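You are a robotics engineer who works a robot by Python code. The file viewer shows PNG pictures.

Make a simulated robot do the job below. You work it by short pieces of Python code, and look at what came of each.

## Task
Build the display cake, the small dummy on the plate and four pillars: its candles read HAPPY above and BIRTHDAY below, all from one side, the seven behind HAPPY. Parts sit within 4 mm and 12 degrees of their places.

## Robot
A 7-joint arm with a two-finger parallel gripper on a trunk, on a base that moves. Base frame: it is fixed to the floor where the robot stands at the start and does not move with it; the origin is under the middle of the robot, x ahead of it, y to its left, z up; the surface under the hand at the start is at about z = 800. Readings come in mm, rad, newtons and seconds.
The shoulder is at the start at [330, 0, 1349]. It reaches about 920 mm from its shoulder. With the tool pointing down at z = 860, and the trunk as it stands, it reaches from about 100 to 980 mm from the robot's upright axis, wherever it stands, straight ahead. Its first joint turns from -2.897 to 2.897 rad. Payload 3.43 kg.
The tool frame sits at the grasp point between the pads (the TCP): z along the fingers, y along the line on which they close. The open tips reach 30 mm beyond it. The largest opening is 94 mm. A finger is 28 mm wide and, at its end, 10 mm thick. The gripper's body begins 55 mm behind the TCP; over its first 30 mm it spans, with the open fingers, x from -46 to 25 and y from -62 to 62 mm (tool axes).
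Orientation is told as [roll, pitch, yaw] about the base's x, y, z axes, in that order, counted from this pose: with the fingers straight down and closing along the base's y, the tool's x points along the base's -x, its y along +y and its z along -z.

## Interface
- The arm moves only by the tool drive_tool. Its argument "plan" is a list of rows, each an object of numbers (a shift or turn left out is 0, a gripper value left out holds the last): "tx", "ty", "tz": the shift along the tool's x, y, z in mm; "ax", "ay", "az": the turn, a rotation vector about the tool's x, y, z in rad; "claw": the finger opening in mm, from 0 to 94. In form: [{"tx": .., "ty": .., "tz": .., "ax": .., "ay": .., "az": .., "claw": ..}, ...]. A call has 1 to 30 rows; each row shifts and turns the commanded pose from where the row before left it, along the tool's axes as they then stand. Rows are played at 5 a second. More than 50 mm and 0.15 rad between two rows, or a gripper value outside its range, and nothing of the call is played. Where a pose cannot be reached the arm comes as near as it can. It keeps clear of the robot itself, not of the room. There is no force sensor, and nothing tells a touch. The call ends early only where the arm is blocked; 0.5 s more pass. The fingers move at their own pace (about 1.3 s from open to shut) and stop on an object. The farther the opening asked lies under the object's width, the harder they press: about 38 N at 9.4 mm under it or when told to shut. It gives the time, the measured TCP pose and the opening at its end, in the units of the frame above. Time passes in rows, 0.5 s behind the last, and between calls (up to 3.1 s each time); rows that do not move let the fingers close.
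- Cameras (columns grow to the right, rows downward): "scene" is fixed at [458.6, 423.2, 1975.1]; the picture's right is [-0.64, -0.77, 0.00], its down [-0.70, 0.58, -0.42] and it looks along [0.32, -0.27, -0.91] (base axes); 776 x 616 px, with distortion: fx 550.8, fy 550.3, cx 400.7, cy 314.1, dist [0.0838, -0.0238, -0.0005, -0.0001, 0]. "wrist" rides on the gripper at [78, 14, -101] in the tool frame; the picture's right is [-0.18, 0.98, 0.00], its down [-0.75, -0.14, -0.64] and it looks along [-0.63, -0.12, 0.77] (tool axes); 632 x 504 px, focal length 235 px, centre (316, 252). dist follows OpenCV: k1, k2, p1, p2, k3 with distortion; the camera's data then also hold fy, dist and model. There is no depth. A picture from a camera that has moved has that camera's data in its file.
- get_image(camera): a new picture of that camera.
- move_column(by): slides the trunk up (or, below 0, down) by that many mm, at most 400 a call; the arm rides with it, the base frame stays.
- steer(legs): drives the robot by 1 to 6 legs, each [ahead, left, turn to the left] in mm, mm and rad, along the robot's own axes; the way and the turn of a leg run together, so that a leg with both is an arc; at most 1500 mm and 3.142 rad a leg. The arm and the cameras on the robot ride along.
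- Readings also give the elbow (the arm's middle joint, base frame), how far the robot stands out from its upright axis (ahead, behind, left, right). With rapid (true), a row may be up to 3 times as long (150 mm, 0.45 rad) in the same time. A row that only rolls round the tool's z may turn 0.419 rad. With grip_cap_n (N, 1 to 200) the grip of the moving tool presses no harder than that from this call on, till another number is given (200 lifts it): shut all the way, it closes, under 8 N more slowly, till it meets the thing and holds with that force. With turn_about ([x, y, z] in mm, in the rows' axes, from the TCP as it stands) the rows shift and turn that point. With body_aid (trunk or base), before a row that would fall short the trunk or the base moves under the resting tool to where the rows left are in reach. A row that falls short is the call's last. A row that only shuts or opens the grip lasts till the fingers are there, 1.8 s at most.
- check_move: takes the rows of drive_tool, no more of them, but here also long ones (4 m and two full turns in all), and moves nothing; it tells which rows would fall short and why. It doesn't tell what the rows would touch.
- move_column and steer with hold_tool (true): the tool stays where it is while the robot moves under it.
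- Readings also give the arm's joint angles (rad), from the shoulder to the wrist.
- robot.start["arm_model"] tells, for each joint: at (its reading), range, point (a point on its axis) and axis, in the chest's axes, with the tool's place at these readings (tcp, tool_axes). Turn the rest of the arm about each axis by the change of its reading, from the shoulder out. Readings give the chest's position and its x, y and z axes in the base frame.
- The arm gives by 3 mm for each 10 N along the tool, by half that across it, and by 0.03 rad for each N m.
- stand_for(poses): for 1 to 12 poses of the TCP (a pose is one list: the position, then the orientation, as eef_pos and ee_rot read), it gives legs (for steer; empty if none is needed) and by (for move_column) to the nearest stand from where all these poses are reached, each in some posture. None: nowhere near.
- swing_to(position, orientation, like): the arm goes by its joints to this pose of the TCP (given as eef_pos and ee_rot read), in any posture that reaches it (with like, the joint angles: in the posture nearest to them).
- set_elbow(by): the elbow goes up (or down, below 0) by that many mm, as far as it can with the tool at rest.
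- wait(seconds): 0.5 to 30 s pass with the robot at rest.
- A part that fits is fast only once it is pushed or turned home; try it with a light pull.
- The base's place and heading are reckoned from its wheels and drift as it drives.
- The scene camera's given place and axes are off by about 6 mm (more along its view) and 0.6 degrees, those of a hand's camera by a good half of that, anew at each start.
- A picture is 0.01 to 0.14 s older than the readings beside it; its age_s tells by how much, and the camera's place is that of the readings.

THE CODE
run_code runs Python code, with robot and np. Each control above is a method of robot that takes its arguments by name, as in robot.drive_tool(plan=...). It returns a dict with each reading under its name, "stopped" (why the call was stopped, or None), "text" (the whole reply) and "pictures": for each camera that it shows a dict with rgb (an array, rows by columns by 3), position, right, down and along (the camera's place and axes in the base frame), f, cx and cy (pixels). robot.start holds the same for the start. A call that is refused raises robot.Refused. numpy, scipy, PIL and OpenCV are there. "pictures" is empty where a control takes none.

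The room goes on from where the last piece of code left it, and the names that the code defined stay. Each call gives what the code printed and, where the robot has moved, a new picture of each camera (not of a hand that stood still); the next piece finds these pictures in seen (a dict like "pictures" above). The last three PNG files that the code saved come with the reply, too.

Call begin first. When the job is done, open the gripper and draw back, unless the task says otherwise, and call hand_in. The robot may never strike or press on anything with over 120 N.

Request:
begin()

```text
The code runs in /workdir/runs/start0.
time_s: 0.0
eef_pos: [634.3, -274.9, 1129.3]
ee_rot: [0.001, -0.001, 0.0]
width: 94.0
joint angles: [1.735, 1.353, -1.496, 2.328, 1.463, -1.775, 0.574]
elbow: [306.2, -363.6, 1272.0]
trunk travel left (down, up): [-544.0, 66.0]
robot x, y, heading: [1.8, 2.8, -0.004]
stands out: [683.0, 450.0, 290.0, 441.0]
chest position: [330.1, 0.5, 1347.9]
chest axes: [[1.0, 0.0, -0.0001], [0.0, 1.0, 0.0001], [0.0001, -0.0001, 1.0]]
at 0 s; pictures: scene, wrist
```

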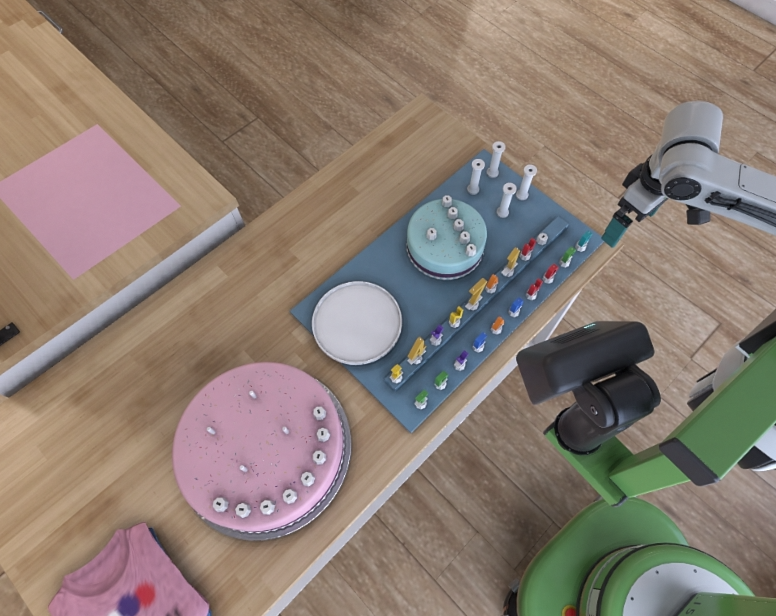

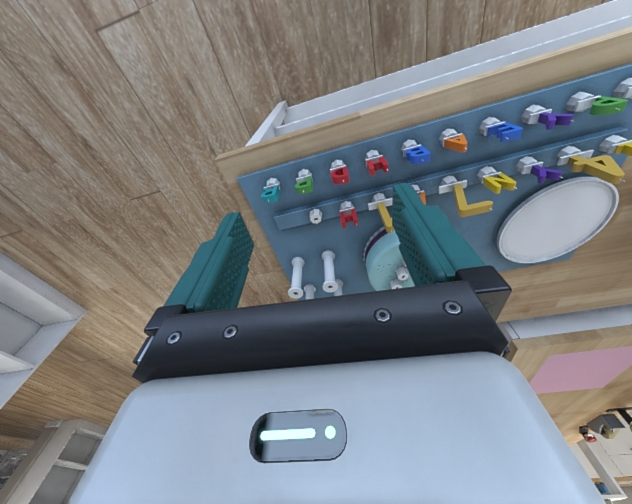

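```python
import cv2, json
from PIL import Image
print({k:(v if k not in('pictures',) else None) for k,v in robot.start.items()})
P=robot.start['pictures']
for c in P: print(c,{k:v for k,v in P[c].items() if k!='rgb'})
def crop(img,x0,y0,x1,y1,s,name):
    im=Image.fromarray(img[y0:y1,x0:x1]).resize(((x1-x0)*s,(y1-y0)*s),Image.LANCZOS); im.save(name)
crop(P['scene']['rgb'],370,130,620,440,4,'a.png')
crop(P['scene']['rgb'],160,270,420,550,4,'b.png')
crop(P['wrist']['rgb'],230,60,632,310,3,'c.png')
```

```text
{'stopped': None, 'text': 'time_s: 0.0\neef_pos: [634.3, -274.9, 1129.3]\nee_rot: [0.001, -0.001, 0.0]\nwidth: 94.0\njoint angles: [1.735, 1.353, -1.496, 2.328, 1.463, -1.775, 0.574]\nelbow: [306.2, -363.6, 1272.0]\ntrunk travel left (down, up): [-544.0, 66.0]\nrobot x, y, heading: [1.8, 2.8, -0.004]\nstands out: [683.0, 450.0, 290.0, 441.0]\nchest position: [330.1, 0.5, 1347.9]\nchest axes: [[1.0, 0.0, -0.0001], [0.0, 1.0, 0.0001], [0.0001, -0.0001, 1.0]]', 'time_s': 0.0, 'eef_pos': [634.3, -274.9, 1129.3], 'ee_rot': [0.001, -0.001, 0.0], 'width': 94.0, 'joint angles': [1.735, 1.353, -1.496, 2.328, 1.463, -1.775, 0.574], 'elbow': [306.2, -363.6, 1272.0], 'trunk travel left (down, up)': [-544.0, 66.0], 'robot x, y, heading': [1.8, 2.8, -0.004], 'stands out': [683.0, 450.0, 290.0, 441.0], 'chest position': [330.1, 0.5, 1347.9], 'chest axes': [[1.0, 0.0, -0.0001], [0.0, 1.0, 0.0001], [0.0001, -0.0001, 1.0]], 'pictures': None, 'arm_model': {'at': [1.73468, 1.3528, -1.49522, 2.32862, 1.46206, -1.77448, 0.57491], 'range': [[-2.86234, 2.86234], [-1.15192, 2.16421], [-2.56563, 2.56563], [0.03491, 2.56563], [-2.86234, 2.86234], [-2.00713, 2.00713], [-3.00197, 3.00197]], 'point': [[-0.2, 0.1, 100.3], [-0.2, 0.1, 0.3], [-17.9, -107.1, -23.8], [-22.4, -364.0, -77.2], [85.1, -338.8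, -59.9], [304.1, -274.0, -14.6], [304.1, -274.0, -84.6]], 'axis': [[0.0001, -0.0001, -1.0], [-0.9866, 0.1631, -0.0001], [-0.1592, -0.9633, -0.2163], [-0.1098, -0.2004, 0.9735], [0.822, 0.5323, 0.2023], [0.5435, -0.8394, 0.0], [0.0, 0.0, -1.0]], 'slides': [False, False, False, False, False, False, False], 'tcp': [304.1, -273.9, -219.6], 'tool_axes': [[-1.0, 0.0003, 0.0], [0.0003, 1.0, 0.0], [0.0, 0.0, -1.0]]}}
scene {'position': array([ 458.6,  423.2, 1975.1]), 'right': array([-0.6415, -0.7671,  0.    ]), 'down': array([-0.6956,  0.5817, -0.4217]), 'along': array([ 0.3235, -0.2705, -0.9067]), 'f': 550.8, 'cx': 400.7, 'cy': 314.1, 'fy': 550.3, 'dist': array([ 0.0838, -0.0238, -0.0005, -0.0001,  0.    ]), 'model': 'radial', 'age_s': 0.025}
wrist {'position': array([ 555.9, -259.4, 1228.9]), 'right': array([ 0.1841,  0.9829, -0.0011]), 'down': array([ 0.7536, -0.1405,  0.6421]), 'along': array([ 0.631 , -0.1191, -0.7666]), 'f': 234.8, 'cx': 316.0, 'cy': 252.0, 'age_s': 0.033}
at 0 s; pictures: a.png, b.png, c.png
```

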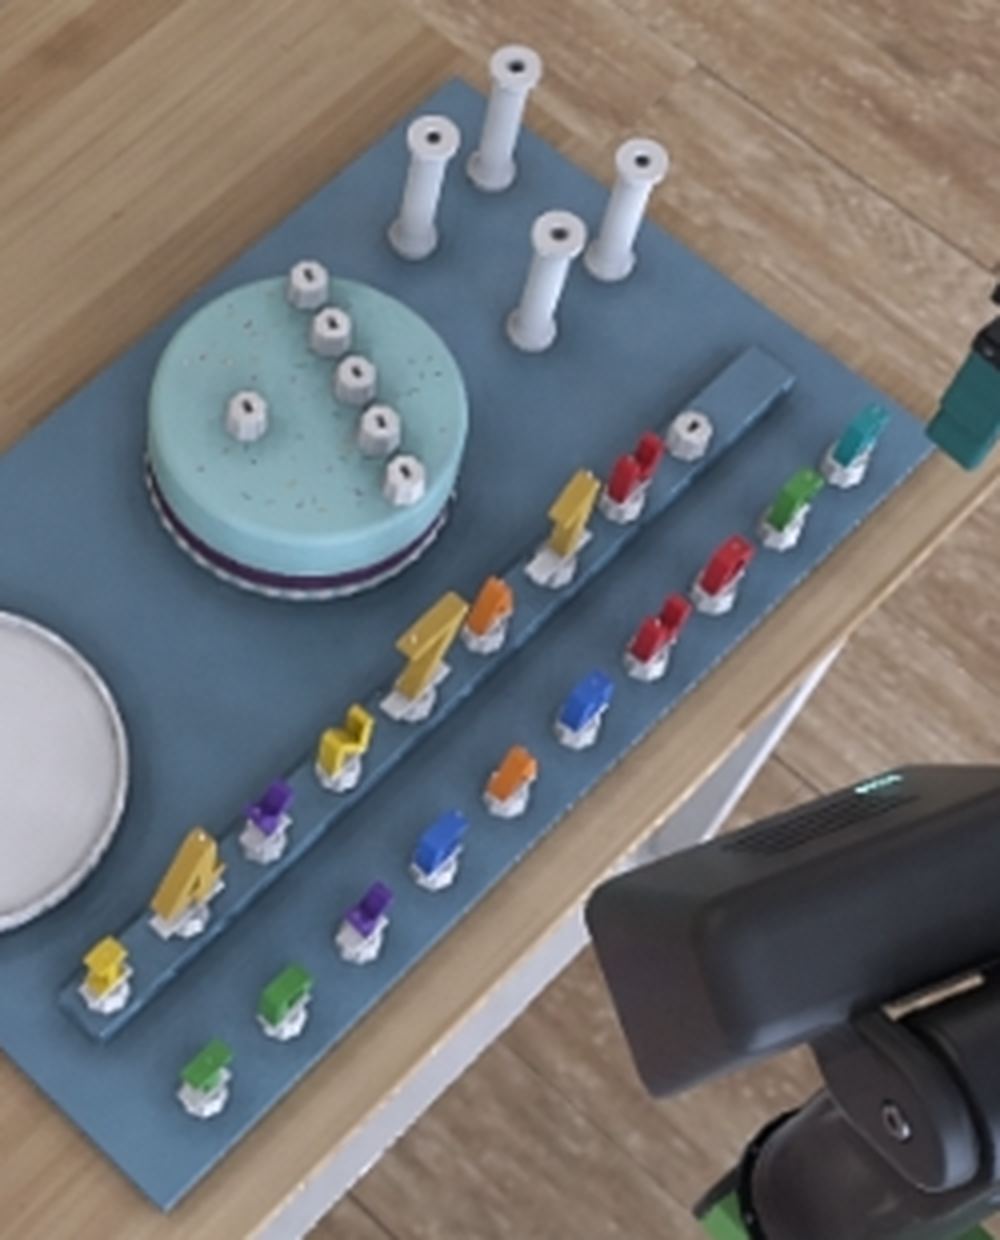

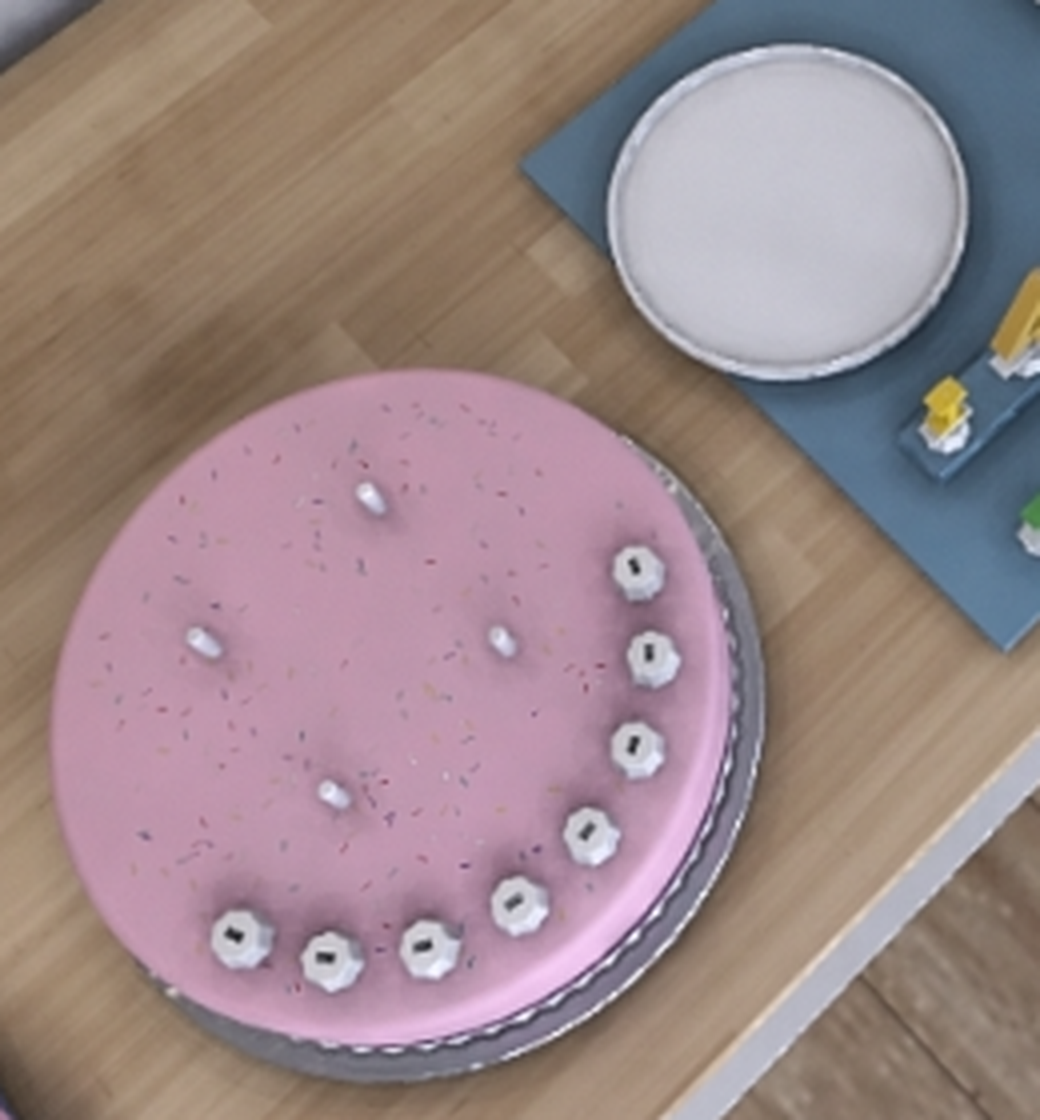

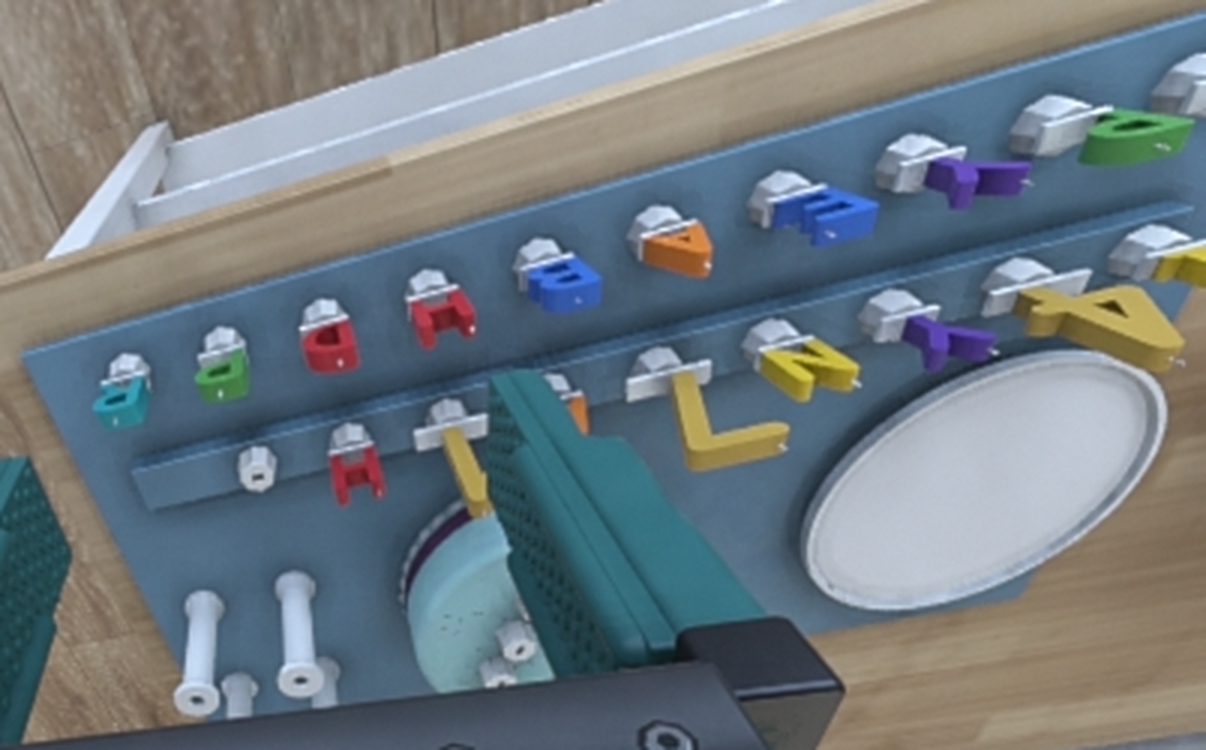

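```python
from scipy.spatial.transform import Rotation as Rot
np.set_printoptions(precision=1,suppress=True)
R0=np.diag([-1.,1,-1])
def rpy2R(r): return Rot.from_euler('xyz',r).as_matrix()@R0
def R2rpy(R): return Rot.from_matrix(R@R0.T).as_euler('xyz')
def camR(c): return np.stack([c['right'],c['down'],c['along']],1)
def ray(c,u,v):
    if 'dist' in c:
        K=np.array([[c['f'],0,c['cx']],[0,c['fy'],c['cy']],[0,0,1]])
        x,y=cv2.undistortPoints(np.array([[[u,v]]],float),K,np.array(c['dist']))[0,0]
    else: x,y=(u-c['cx'])/c['f'],(v-c['cy'])/c['f']
    d=camR(c)@np.array([x,y,1]); return d/np.linalg.norm(d)
def onz(c,u,v,z):
    d=ray(c,u,v); return c['position']+d*(z-c['position'][2])/d[2]
def proj(c,p):
    q=(np.atleast_2d(p)-c['position'])@camR(c)
    x,y=q[:,0]/q[:,2],q[:,1]/q[:,2]
    if 'dist' in c:
        k1,k2,p1,p2,k3=c['dist']; r2=x*x+y*y; k=1+k1*r2+k2*r2*r2
        x,y=x*k+2*p1*x*y+p2*(r2+2*x*x),y*k+p1*(r2+2*y*y)+2*p2*x*y
    return np.stack([c['f']*x+c['cx'],c.get('fy',c['f'])*y+c['cy']],1).squeeze()
def tri(obs):
    A=np.zeros((3,3));b=np.zeros(3)
    for c,u,v in obs:
        d=ray(c,u,v);M=np.eye(3)-np.outer(d,d);A+=M;b+=M@c['position']
    p=np.linalg.solve(A,b); return p,[np.round(proj(c,p)-[u,v],1) for c,u,v in obs]
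S0=P['scene'];W0=P['wrist']
for n,(u,v,z) in dict(matA=(484,149,802),matB=(604,238,802),matC=(412,432,802),matD=(290,311,802),tabl=(425,95,800),tabl2=(622,245,800),tabl3=(265,614,800),plate=(357,322,815),small=(447,231,860),big=(258,446,880),pil1=(493,172,802),pil2=(522,195,802),pil3=(503,212,802),pil4=(473,189,802),c1=(421,404,815),c2=(581,247,815),c3=(396,378,825),c4=(542,238,825)).items():
    print(n,onz(S0,u,v,z))
print(tri([(S0,370+559/4,130+233/4),(W0,230+301/3,60+680/3)]))
print(tri([(S0,370+642/4,130+160/4),(W0,230+197/3,60+698/3)]))
print(tri([(S0,370+690/4,130+430/4),(W0,230+258/3,60+474/3)]))
print(tri([(S0,370+405/4,130+473/4),(W0,230+520/3,60+648/3)]))
```

```text
matA [1110.3 -415.1  802. ]
matB [ 713.6 -446.7  802. ]
matC [649.1 232.5 802. ]
matD [1050.   267.4  802. ]
tabl [1360.8 -421.3  800. ]
tabl2 [ 672.2 -465.9  800. ]
tabl3 [570.6 655.  800. ]
plate [921.7 167.3 815. ]
small [ 953.8 -135.4  860. ]
big [809.8 493.3 880. ]
pil1 [1038.8 -380.3  802. ]
pil2 [ 936.7 -386.1  802. ]
pil3 [ 930.3 -311.9  802. ]
pil4 [1032.5 -302.7  802. ]
c1 [680.4 180.7 815. ]
c2 [ 729.  -375.8  815. ]
c3 [757.4 186.7 825. ]
c4 [ 804.9 -316.3  825. ]
(array([ 923.1, -300.9,  906.5]), [array([-0.4,  2. ]), array([-1.1,  2. ])])
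(array([ 930.7, -377. ,  904.5]), [array([-0.7,  2.1]), array([-1.4,  2. ])])
(array([ 797.2, -306.3,  838.7]), [array([0.2, 1.7]), array([-0.6,  2.1])])
(array([ 884. , -143.4,  905.9]), [array([  0.3, -10.6]), array([  5.8, -11.4])])
at 0 s; pictures: none, as the robot has not moved
```

```python
poses=[[1038,-380,900,0,0,0],[1038,-380,1000,0,0,0],[680,180,860,0,0,0],[729,-376,860,0,0,0],[700,-50,860,0,0,0],[810,493,1150,0,0,0],[890,560,1000,0,0,0],[780,630,930,0,0,0],[680,490,930,0,0,0],[810,493,1200,0,0,0]]
r=robot.stand_for(poses=poses);print(r)
```

```text
{'stopped': None, 'text': 'legs: [[300.0, 75.0, 0.0]]\nby: 0.0', 'legs': [[300.0, 75.0, 0.0]], 'by': 0.0, 'pictures': {}}
at 0 s; pictures: scene, wrist
```

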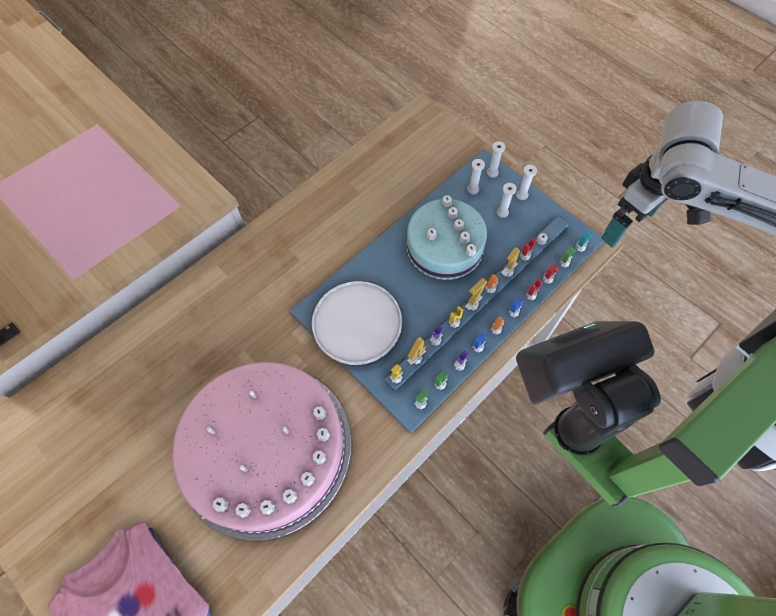

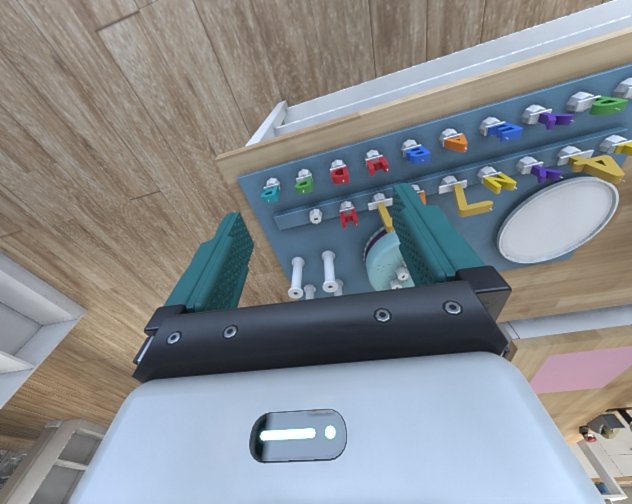

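```python
import pickle
ims=[robot.get_image(camera='scene')['pictures']['scene']['rgb'].astype(float) for _ in range(6)]
S0avg=np.mean(ims,0).astype(np.uint8)
class St: pass
st=St(); st.p=np.array(robot.start['eef_pos'],float); st.R=rpy2R(robot.start['ee_rot']); st.r=robot.start
def upd(r):
    st.r=r; st.mp=np.array(r['eef_pos'],float); st.mR=rpy2R(r['ee_rot'])
def resync(): st.p=st.mp.copy(); st.R=st.mR.copy()
upd(robot.start)
def rows_to(p0,Ra,p,R,step=40,astep=0.12,n=None):
    rv=Rot.from_matrix(Ra.T@R).as_rotvec(); d=p-p0
    if n is None: n=max(1,int(np.ceil(max(np.linalg.norm(d)/step,np.linalg.norm(rv)/astep)-1e-9)))
    rows=[];Rc=Ra.copy()
    for i in range(n):
        t=Rc.T@d/n; a=rv/n
        rows.append(dict(tx=float(t[0]),ty=float(t[1]),tz=float(t[2]),ax=float(a[0]),ay=float(a[1]),az=float(a[2])))
        Rc=Rc@Rot.from_rotvec(a).as_matrix()
    return rows
def status(tag=''):
    r=st.r
    e=st.mp-st.p; ea=Rot.from_matrix(st.mR@st.R.T).as_rotvec()
    print(tag,'t',r['time_s'],'pos',r['eef_pos'],'rot',r['ee_rot'],'w',r['width'],'err',e,np.round(ea*1000),'q',np.round(r['joint angles'],2).tolist(),'STOP:'+str(r['stopped']) if r['stopped'] else '')
def play(rows,quiet=False,**kw):
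    for i in range(0,len(rows),30):
        ch=rows[i:i+30]
        r=robot.drive_tool(plan=ch,**kw); upd(r)
        for w in ch:
            st.p=st.p+st.R@np.array([w.get('tx',0),w.get('ty',0),w.get('tz',0)])
            st.R=st.R@Rot.from_rotvec([w.get('ax',0),w.get('ay',0),w.get('az',0)]).as_matrix()
        if r['stopped']:
            status('!!'); print(r['text']); resync(); raise RuntimeError('stopped')
    if not quiet: status()
    return r
def go(p=None,R=None,claw=None,step=40,astep=0.12,quiet=False,hold=0,**kw):
    p=st.p.copy() if p is None else np.array(p,float)
    R=st.R.copy() if R is None else (np.array(R) if np.ndim(R)==2 else rpy2R(R))
    rows=rows_to(st.p,st.R,p,R,step,astep)
    if claw is not None: rows[0]['claw']=float(claw)
    rows+=[dict(tx=0.0) for _ in range(hold)]
    return play(rows,quiet,**kw)
def chk(p,R):
    R=(np.array(R) if np.ndim(R)==2 else rpy2R(R))
    rows=rows_to(st.p,st.R,np.array(p,float),R,n=10)
    return robot.check_move(plan=rows)['text']
shots={}
def snap(name,cam='wrist',n=1):
    rs=[robot.get_image(camera=cam) for _ in range(n)]
    c=dict(rs[-1]['pictures'][cam]); c['rgb']=np.mean([x['pictures'][cam]['rgb'] for x in rs],0).round().astype(np.uint8)
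    c['tp']=st.mp.copy(); c['tR']=st.mR.copy(); c['q']=st.r['joint angles']; c['w']=st.r['width']
    shots[name]=c; return c
def show(c,name,box=None,s=2,rot=False):
    img=c['rgb'] if isinstance(c,dict) else c
    if box is None: box=(0,0,img.shape[1],img.shape[0])
    x0,y0,x1,y1=box
    im=Image.fromarray(img[y0:y1,x0:x1]).resize((int((x1-x0)*s),int((y1-y0)*s)),Image.BICUBIC)
    if rot: im=im.rotate(180)
    im.save(name)
print(chk([720,-250,1010],[0,-0.45,0.1]))
print(robot.get_image(camera='wrist')['text'])
```

```text
every row is in reach
taken
at 0 s; pictures: scene, wrist
```

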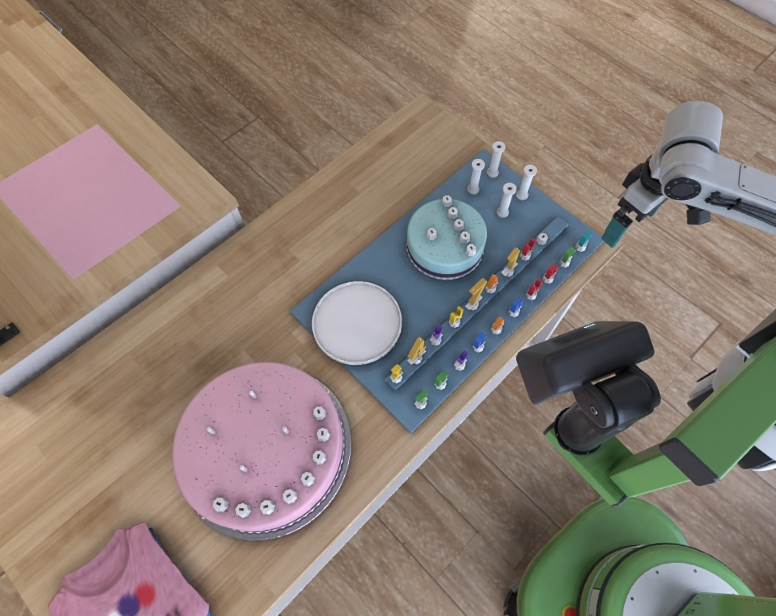

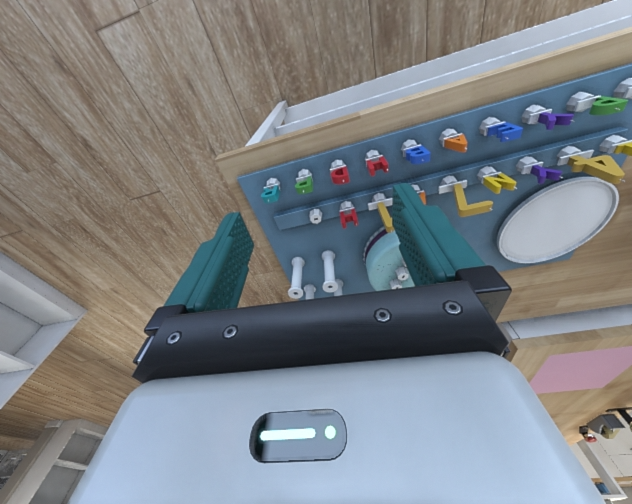

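```python
go([690,-290,970],[0,-0.45,0.2])
c=snap('s1',n=3); show(c,'a.png',(0,0,632,320),2.5,True)
```

```text
t 1.6 pos [689.9, -289.2, 969.9] rot [-0.002, -0.451, 0.202] w 94.0 err [-0.1  0.8 -0.1] [-2. -1.  1.] q [1.92, 1.02, -1.85, 2.14, 0.93, -1.2, 0.08]
at 2 s; pictures: scene, wrist, a.png
```

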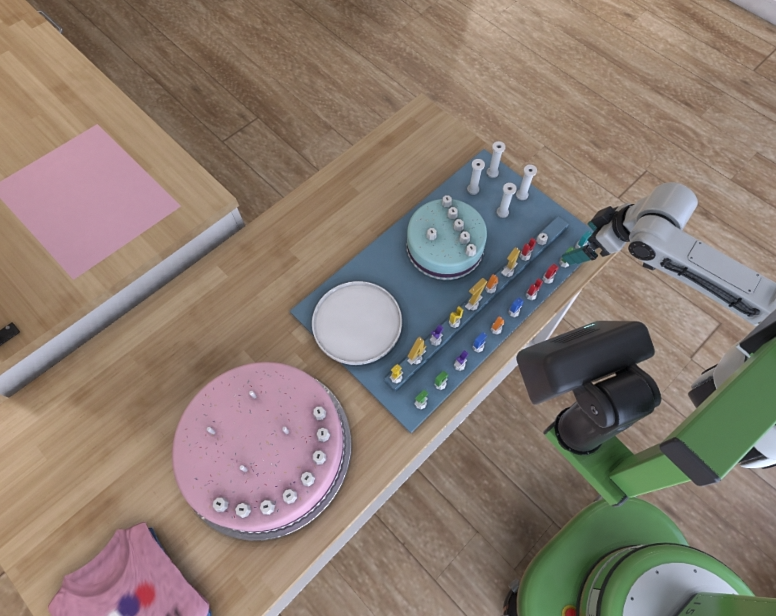

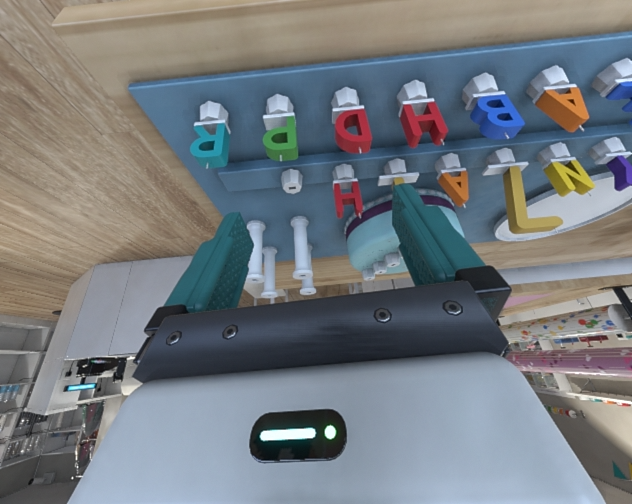

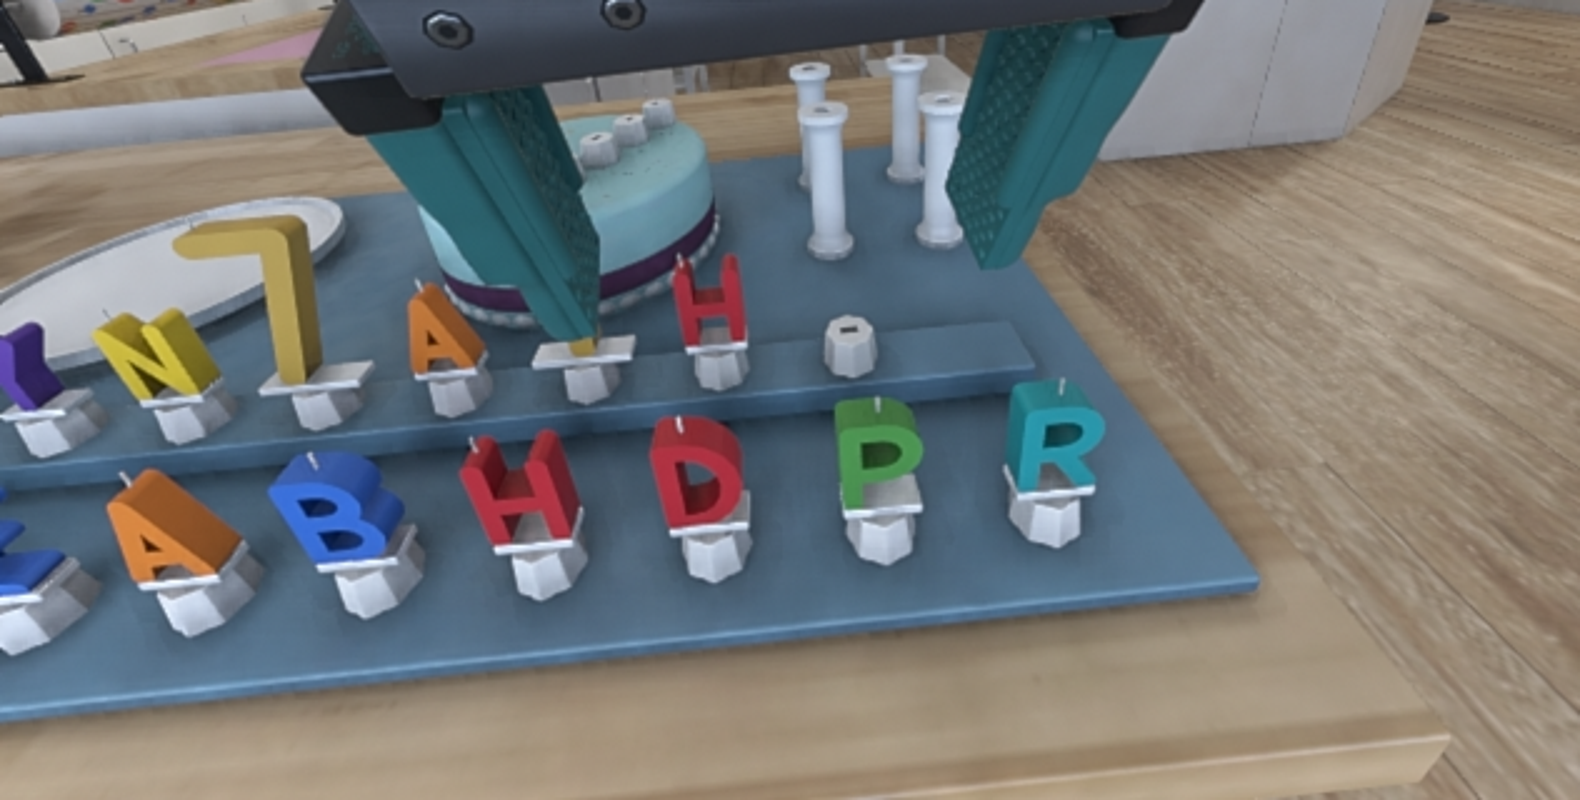

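```python
for i,(x,y) in enumerate([(675,-110),(660,60),(650,200)]):
    print(chk([x,y,970],[0,-0.45,0.2]))
    go([x,y,970],[0,-0.45,0.2])
    c=snap('s%d'%(i+2),n=3); show(c,'abc'[i]+'.png',(0,0,632,320),2.5,True)
```

```text
every row is in reach
 t 3.0 pos [675.2, -108.9, 968.6] rot [-0.003, -0.451, 0.2] w 94.0 err [ 0.2  1.1 -1.4] [-2. -2. -1.] q [1.88, 0.83, -2.14, 2.44, 0.49, -1.43, 0.46] 
every row is in reach
 t 4.4 pos [659.3, 59.1, 968.7] rot [-0.003, -0.451, 0.2] w 94.0 err [-0.7 -0.9 -1.3] [-2. -2. -1.] q [1.61, 0.56, -2.35, 2.48, 0.1, -1.7, 0.73] 
every row is in reach
 t 5.7 pos [649.6, 201.1, 968.0] rot [-0.003, -0.449, 0.2] w 94.0 err [-0.4  1.1 -2. ] [-3.  0. -1.] q [1.22, 0.2, -2.2, 2.29, -0.18, -1.86, 0.74]
at 6 s; pictures: scene, wrist, a.png, b.png, c.png
```

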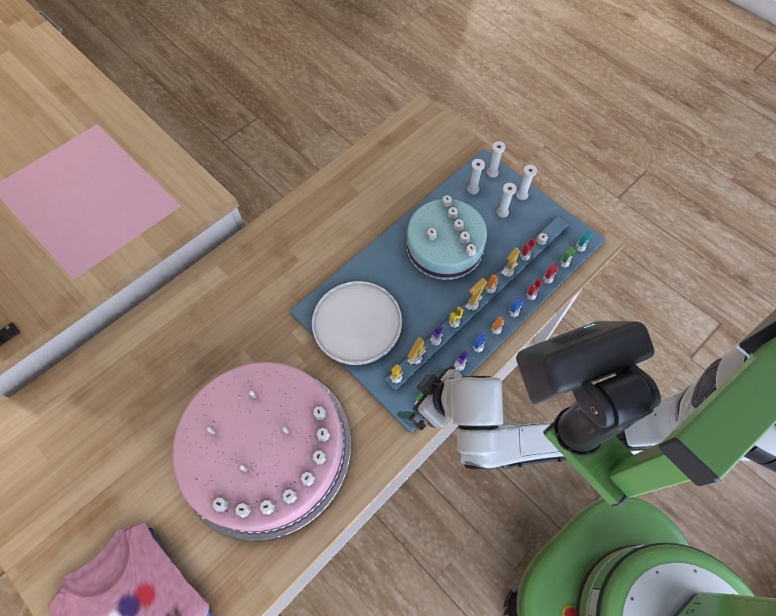

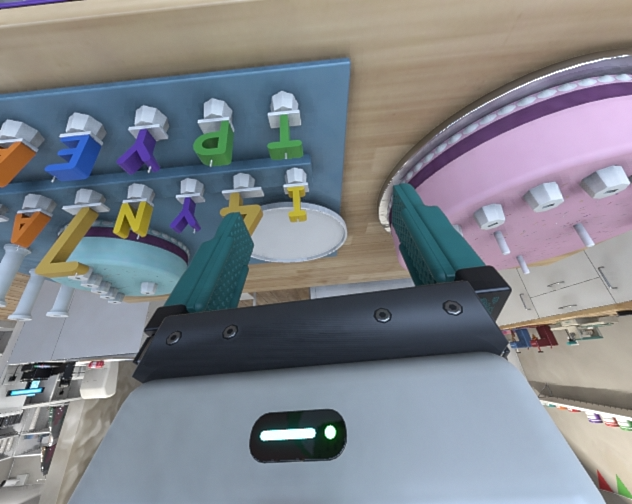

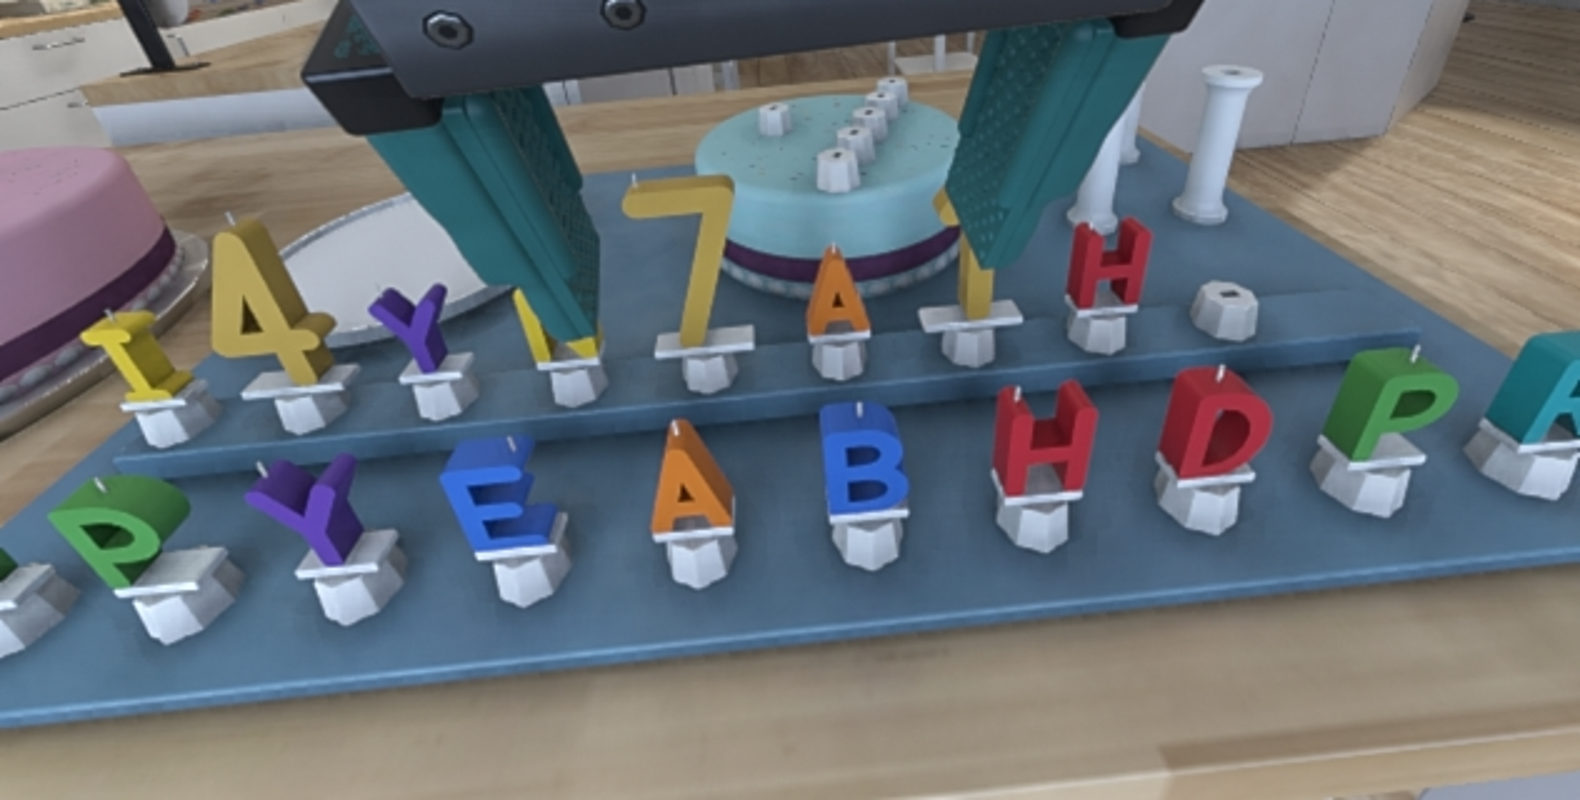

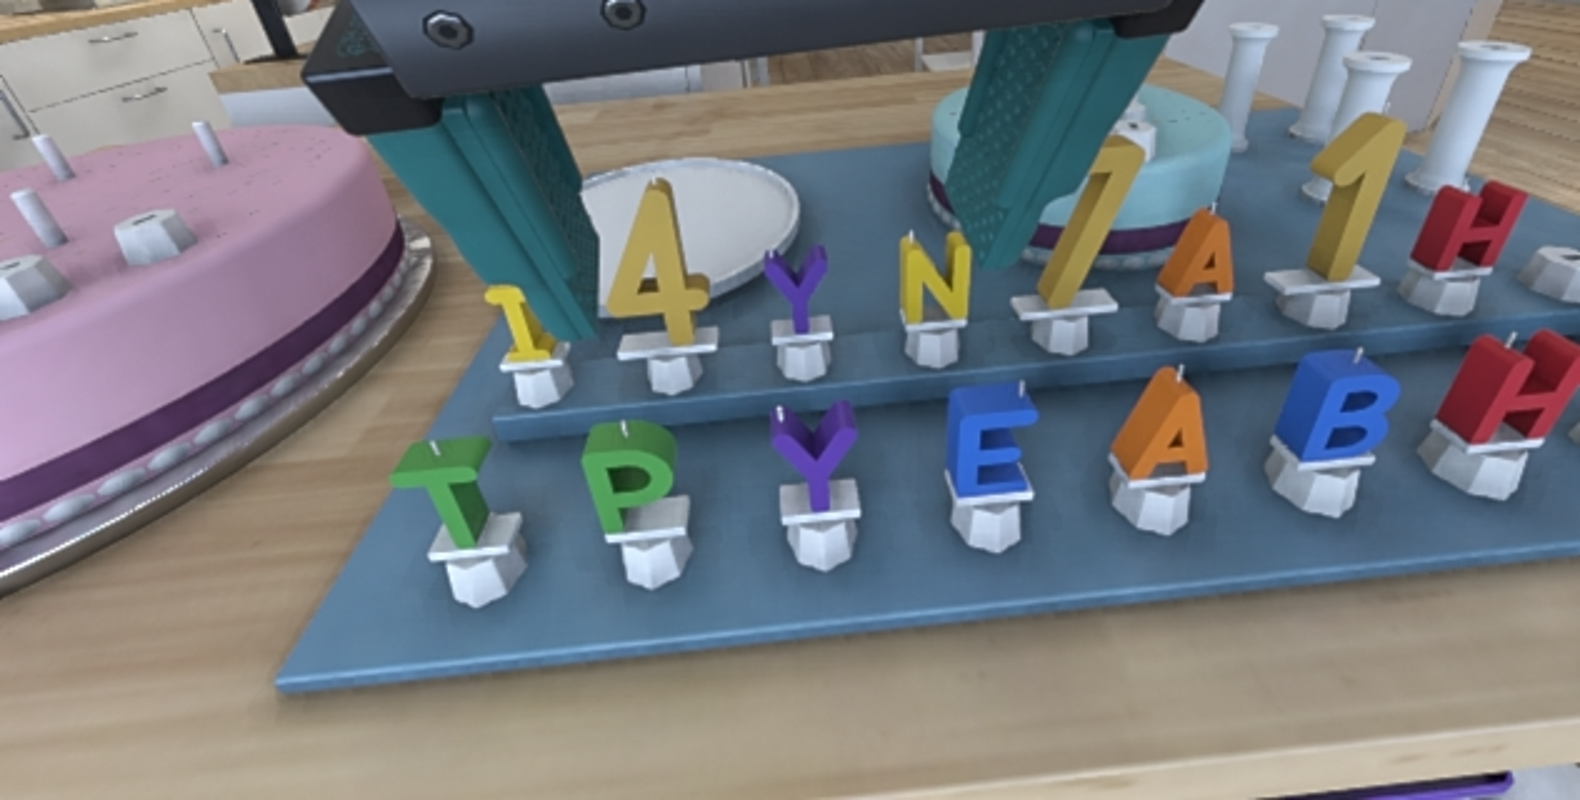

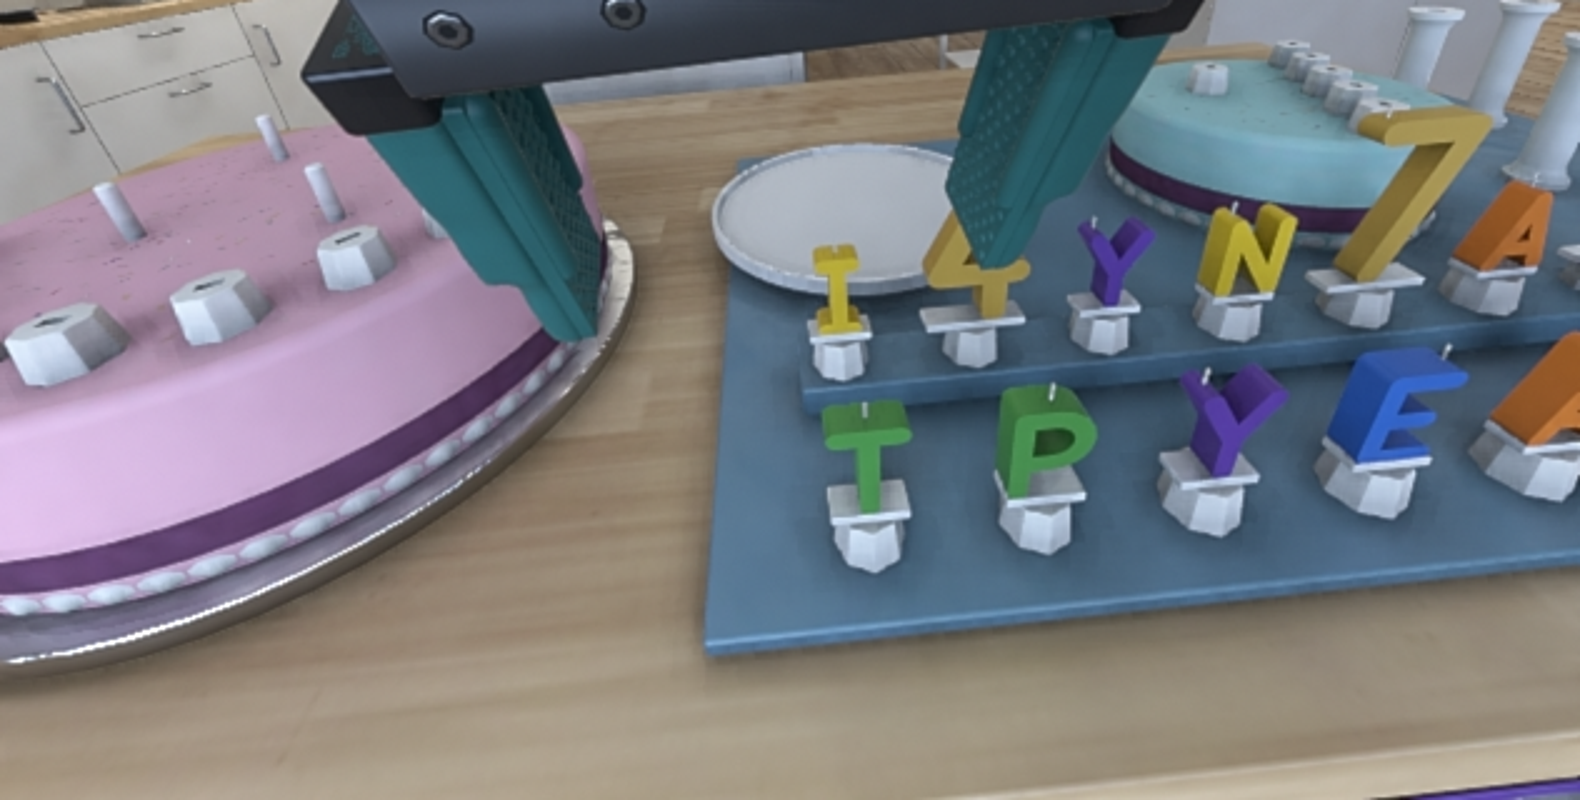

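```python
def rp(name,x,y,s=2.5,box=(0,0,632,320)):
    # pixel of a rotated enlargement -> raw pixel
    return (shots[name], box[2]-(x+0.5)/s-0.5, box[3]-(y+0.5)/s-0.5)
print('mat corner L',tri([rp('s3',277,684),rp('s4',706,648)]))
print('7 wick',tri([rp('s2',634,176),rp('s1',180,232)]))
print('A wick',tri([rp('s2',675,421),rp('s3',1181,367),rp('s1',122,473)]))
print('P wick',tri([rp('s2',96,479),rp('s3',624,422),rp('s4',1053,384)]))
print('4 wick',tri([rp('s2',228,213),rp('s3',653,178)]))
print('peg',tri([rp('s3',22,193),rp('s4',316,167)]))
print('sock',tri([rp('s3',12,266),rp('s4',347,239)]))
print('empty',tri([rp('s1',849,330),rp('s2',1230,293)]))
print('small 7 sock',tri([rp('s2',773,107),rp('s4',1208,65)]))
print('pillar',tri([rp('s1',939,99),rp('s2',1233,72),rp('s3',1494,47)]))
AM=robot.start['arm_model']
AX=np.array(AM['axis']);AX/=np.linalg.norm(AX,axis=1)[:,None];PT=np.array(AM['point']);Q0=np.array(AM['at']);QR=np.array(AM['range'])
def fk(q,chest):
    T=np.eye(4);pts=[];axs=[]
    for i in range(7):
        pts.append(T[:3,:3]@PT[i]+T[:3,3]+chest);axs.append(T[:3,:3]@AX[i])
        Ri=Rot.from_rotvec(AX[i]*(q[i]-Q0[i])).as_matrix();Ti=np.eye(4);Ti[:3,:3]=Ri;Ti[:3,3]=PT[i]-Ri@PT[i];T=T@Ti
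    return T[:3,:3]@np.array(AM['tcp'])+T[:3,3]+chest,T[:3,:3]@np.array(AM['tool_axes']).T,np.array(pts),np.array(axs)
p,R,pts,axs=fk(st.r['joint angles'],np.array(st.r['chest position']));print(p,st.mp,R2rpy(R)*1000,st.r['text'])
```

```text
mat corner L (array([641.9, 239.8, 804.3]), [array([ 0.1, -0.3]), array([-0. ,  0.3])])
7 wick (array([764.6, -43.6, 929.1]), [array([-0.3, -2. ]), array([0.3, 2. ])])
A wick (array([697.2, -64.5, 874. ]), [array([0.8, 0.3]), array([-0.3,  0.8]), array([-0.5, -1. ])])
P wick (array([682.1, 121.1, 873. ]), [array([0.1, 0.6]), array([-0.2,  0. ]), array([-0. , -0.5])])
4 wick (array([757.2, 120.3, 927.4]), [array([-0.1, -1. ]), array([0.1, 1. ])])
peg (array([783.2, 436. , 925.7]), [array([-0. , -0.2]), array([0. , 0.2])])
sock (array([740.4, 394.6, 909.9]), [array([ 0. , -0.7]), array([0. , 0.7])])
empty (array([ 792. , -304.7,  841.4]), [array([-0. , -0.2]), array([0.1, 0.3])])
small 7 sock (array([953. , -84.5, 893.9]), [array([0.1, 0.6]), array([-0. , -0.6])])
pillar (array([ 919.5, -370. ,  908.2]), [array([-0.3, -0.7]), array([0.7, 0.1]), array([-0.6,  0.6])])
[648.8 200.7 968.4] [649.6 201.1 968. ] [  -3.3 -448.4  202.2] time_s: 5.7
eef_pos: [649.6, 201.1, 968.0]
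ee_rot: [-0.003, -0.449, 0.2]
width: 94.0
joint angles: [1.216, 0.195, -2.204, 2.288, -0.175, -1.857, 0.744]
elbow: [377.2, -39.3, 981.2]
joints allow a turn about the tool's z of: [2.269, -5.411]
trunk travel left (down, up): [-544.0, 66.0]
robot x, y, heading: [1.8, 2.7, -0.004]
stands out: [686.0, 450.0, 290.0, 290.0]
chest position: [329.5, -0.4, 1348.8]
chest axes: [[1.0, -0.0001, -0.0001], [0.0001, 1.0, -0.0001], [0.0001, 0.0001, 1.0]]
at 6 s; pictures: none, as the robot has not moved
```

```python
from scipy.optimize import least_squares
def ik(p,R,chest,q0,ez=None,w=1.0):
    def f(q):
        pp,RR,pts,_=fk(q,chest)
        mid=QR.mean(1);half=(QR[:,1]-QR[:,0])/2
        res=[(pp-p),Rot.from_matrix(RR@R.T).as_rotvec()*300,w*((q-mid)/half)**3*1.0,[0.004*w*max(0,(1300 if ez is None else ez)-pts[3][2])]]
        return np.concatenate(res)
    s=least_squares(f,np.clip(q0,QR[:,0]+1e-3,QR[:,1]-1e-3),bounds=(QR[:,0],QR[:,1]))
    pp,RR,pts,_=fk(s.x,chest)
    return s.x,np.linalg.norm(pp-p)+300*np.linalg.norm(Rot.from_matrix(RR@R.T).as_rotvec()),pts[3]
keys={'R':([725,-365,880],1.66),'A':([697,-64,880],1.66),'T':([677,183,880],1.66),'H2':([787,-243,895],1.66),'pilfar':([1030,-370,900],0),'pilfar_up':([1030,-370,1020],0),'B':([770,620,970],1.57-0.9),'Yend':([740,395,970],1.57+1.0),'peg':([880,560,1020],0),'top':([810,500,1160],1.57),'top_up':([810,560,1230],1.57),'small':([950,-120,920],1.57),'plate':([820,170,845],1.57)}
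for ch in ([540,70,1349],[560,80,1400],[500,80,1349]):
    print(ch)
    for k,(p,y) in keys.items():
        q,e,el=ik(np.array(p,float),rpy2R([0,0,y]),np.array(ch,float),Q0)
        print('  ',k,np.round(q,2).tolist(),round(e,1),el)
```

```text
[540, 70, 1349]
   R [1.96, 1.34, -2.13, 1.82, 1.17, -1.11, -1.64] 0.0 [ 435.  -272.2 1244.7]
   A [2.25, 0.97, -2.57, 2.48, 0.47, -1.59, -1.11] 1.9 [ 375.  -168.1 1114.5]
   T [0.86, 0.99, -2.57, 2.51, 0.51, -1.61, 0.3] 32.2 [ 746.8 -136.7 1118.1]
   H2 [1.82, 1.35, -2.2, 2.09, 1.03, -1.16, -1.21] 0.0 [ 479.8 -283.7 1247.8]
   pilfar [1.05, 1.23, -1.71, 0.8, 1.41, -1.24, -0.19] 0.0 [ 746.1 -211.8 1218.8]
   pilfar_up [1.19, 1.4, -1.67, 1.13, 1.46, -1.41, -0.04] 0.0 [ 710.6 -254.5 1282.1]
   B [-0.56, 1.37, -1.82, 1.45, 1.4, -1.31, 1.38] 0.0 [ 827.2  293.  1267. ]
   Yend [-0.02, 1.42, -2.06, 2.28, 1.12, -1.31, -0.18] 0.0 [ 903.   109.2 1274.4]
   peg [-0.32, 1.42, -1.74, 1.51, 1.43, -1.4, 1.86] 0.0 [ 875.   221.3 1287.4]
   top [-0.16, 1.65, -1.59, 1.97, 1.64, -1.52, 0.56] 0.0 [ 898.5  167.4 1379.3]
   top_up [-0.33, 1.74, -1.5, 1.72, 1.75, -1.62, 0.49] 0.0 [ 874.2  222.4 1413.2]
   small [1.3, 1.36, -2.07, 1.97, 1.16, -1.21, -0.77] 0.0 [ 667.6 -267.2 1254.5]
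   plate [0.7, 1.26, -2.46, 2.22, 0.71, -1.16, 0.29] 0.0 [ 817.4 -134.  1206.6]
[560, 80, 1400]
   R [2.0, 1.2, -2.13, 1.68, 1.09, -1.1, -1.75] 0.0 [ 449.1 -242.1 1248.7]
   A [2.35, 0.91, -2.57, 2.32, 0.49, -1.52, -1.28] 30.4 [ 381.6 -128.  1147.3]
   T [0.82, 0.93, -2.57, 2.37, 0.55, -1.56, 0.27] 76.5 [ 764.8 -110.  1153.6]
   H2 [1.9, 1.22, -2.24, 1.98, 0.93, -1.16, -1.32] 0.0 [ 479.2 -252.  1251.1]
   pilfar [0.95, 1.1, -1.53, 0.54, 1.28, -1.2, -0.36] 0.0 [ 783.  -168.6 1234.8]
   pilfar_up [1.21, 1.28, -1.63, 1.09, 1.34, -1.39, -0.09] 0.0 [ 718.7 -239.6 1292.5]
   B [-0.56, 1.25, -1.81, 1.44, 1.27, -1.3, 1.41] 0.0 [ 835.6  296.8 1273.8]
   Yend [-0.01, 1.28, -2.16, 2.24, 0.97, -1.33, -0.16] 0.0 [ 909.5  114.  1275.4]
   peg [-0.31, 1.3, -1.75, 1.54, 1.3, -1.39, 1.9] 0.0 [ 887.5  222.7 1293.8]
   top [-0.16, 1.59, -1.68, 2.04, 1.53, -1.46, 0.63] 0.0 [ 920.3  175.7 1401.5]
   top_up [-0.31, 1.67, -1.57, 1.83, 1.67, -1.55, 0.57] 0.0 [ 900.2  227.6 1438.3]
   small [1.37, 1.22, -2.11, 1.9, 1.04, -1.22, -0.84] 0.0 [ 660.1 -248.9 1256.2]
   plate [0.8, 1.11, -2.53, 2.12, 0.59, -1.17, 0.21] 0.0 [ 797.  -132.5 1206.4]
[500, 80, 1349]
   R [1.85, 1.33, -2.09, 1.72, 1.22, -1.12, -1.64] 0.0 [ 433.5 -270.6 1241.3]
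   A [1.73, 1.32, -2.55, 2.42, 0.61, -1.22, -0.65] 0.0 [ 464.2 -270.1 1226. ]
   T [1.02, 0.97, -2.57, 2.48, 0.47, -1.59, 0.12] 3.6 [ 669.  -154.7 1114.1]
   H2 [1.72, 1.35, -2.15, 1.98, 1.1, -1.16, -1.23] 0.0 [ 478.3 -277.8 1246.7]
   pilfar [0.81, 1.24, -1.73, 0.4, 1.57, -1.18, -0.38] 23.0 [ 767.7 -147.4 1224.7]
   pilfar_up [0.97, 1.37, -1.55, 0.75, 1.42, -1.43, -0.22] 0.0 [ 735.  -199.7 1275.3]
   B [-0.51, 1.37, -1.81, 1.41, 1.4, -1.31, 1.29] 0.0 [ 797.3  289.  1266.3]
   Yend [0.06, 1.41, -2.04, 2.23, 1.15, -1.31, -0.3] 0.0 [ 865.    90.7 1274.7]
   peg [-0.3, 1.42, -1.73, 1.43, 1.44, -1.4, 1.75] 0.0 [ 838.2  223.6 1286.5]
   top [-0.12, 1.65, -1.59, 1.91, 1.64, -1.52, 0.46] 0.0 [ 862.9  159.9 1378.2]
   top_up [-0.28, 1.73, -1.5, 1.67, 1.74, -1.62, 0.39] 0.0 [ 840.6  217.7 1412.3]
   small [1.22, 1.35, -2.02, 1.82, 1.23, -1.21, -0.85] 0.0 [ 656.2 -244.6 1253.4]
   plate [0.72, 1.26, -2.38, 2.15, 0.8, -1.14, 0.16] 0.0 [ 775.5 -129.2 1210.6]
at 6 s; pictures: none, as the robot has not moved
```

```python
go([640,100,1100],[0,0,0.2])
r=robot.set_elbow(by=200);upd(r);print(r['text'])
```

```text
t 8.3 pos [639.4, 100.5, 1100.0] rot [0.005, -0.003, 0.203] w 94.0 err [-0.6  0.5  0. ] [ 5. -2.  3.] q [1.75, -1.07, -1.77, 2.21, -1.25, -2.02, -0.9] 
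time_s: 9.1
eef_pos: [639.7, 100.5, 1099.5]
ee_rot: [0.003, -0.003, 0.202]
width: 94.0
joint angles: [1.74, -1.155, -1.7, 2.204, -1.293, -1.913, -0.93]
elbow: [422.9, 331.4, 1204.4]
out of reach, approached as far as the arm can: row 1
trunk travel left (down, up): [-544.0, 66.0]
robot x, y, heading: [1.8, 2.8, -0.004]
stands out: [736.0, 450.0, 414.0, 290.0]
chest position: [329.1, 0.9, 1349.3]
chest axes: [[1.0, 0.0, -0.0002], [0.0, 1.0, -0.0001], [0.0002, 0.0001, 1.0]]
at 9 s; pictures: scene, wrist
```

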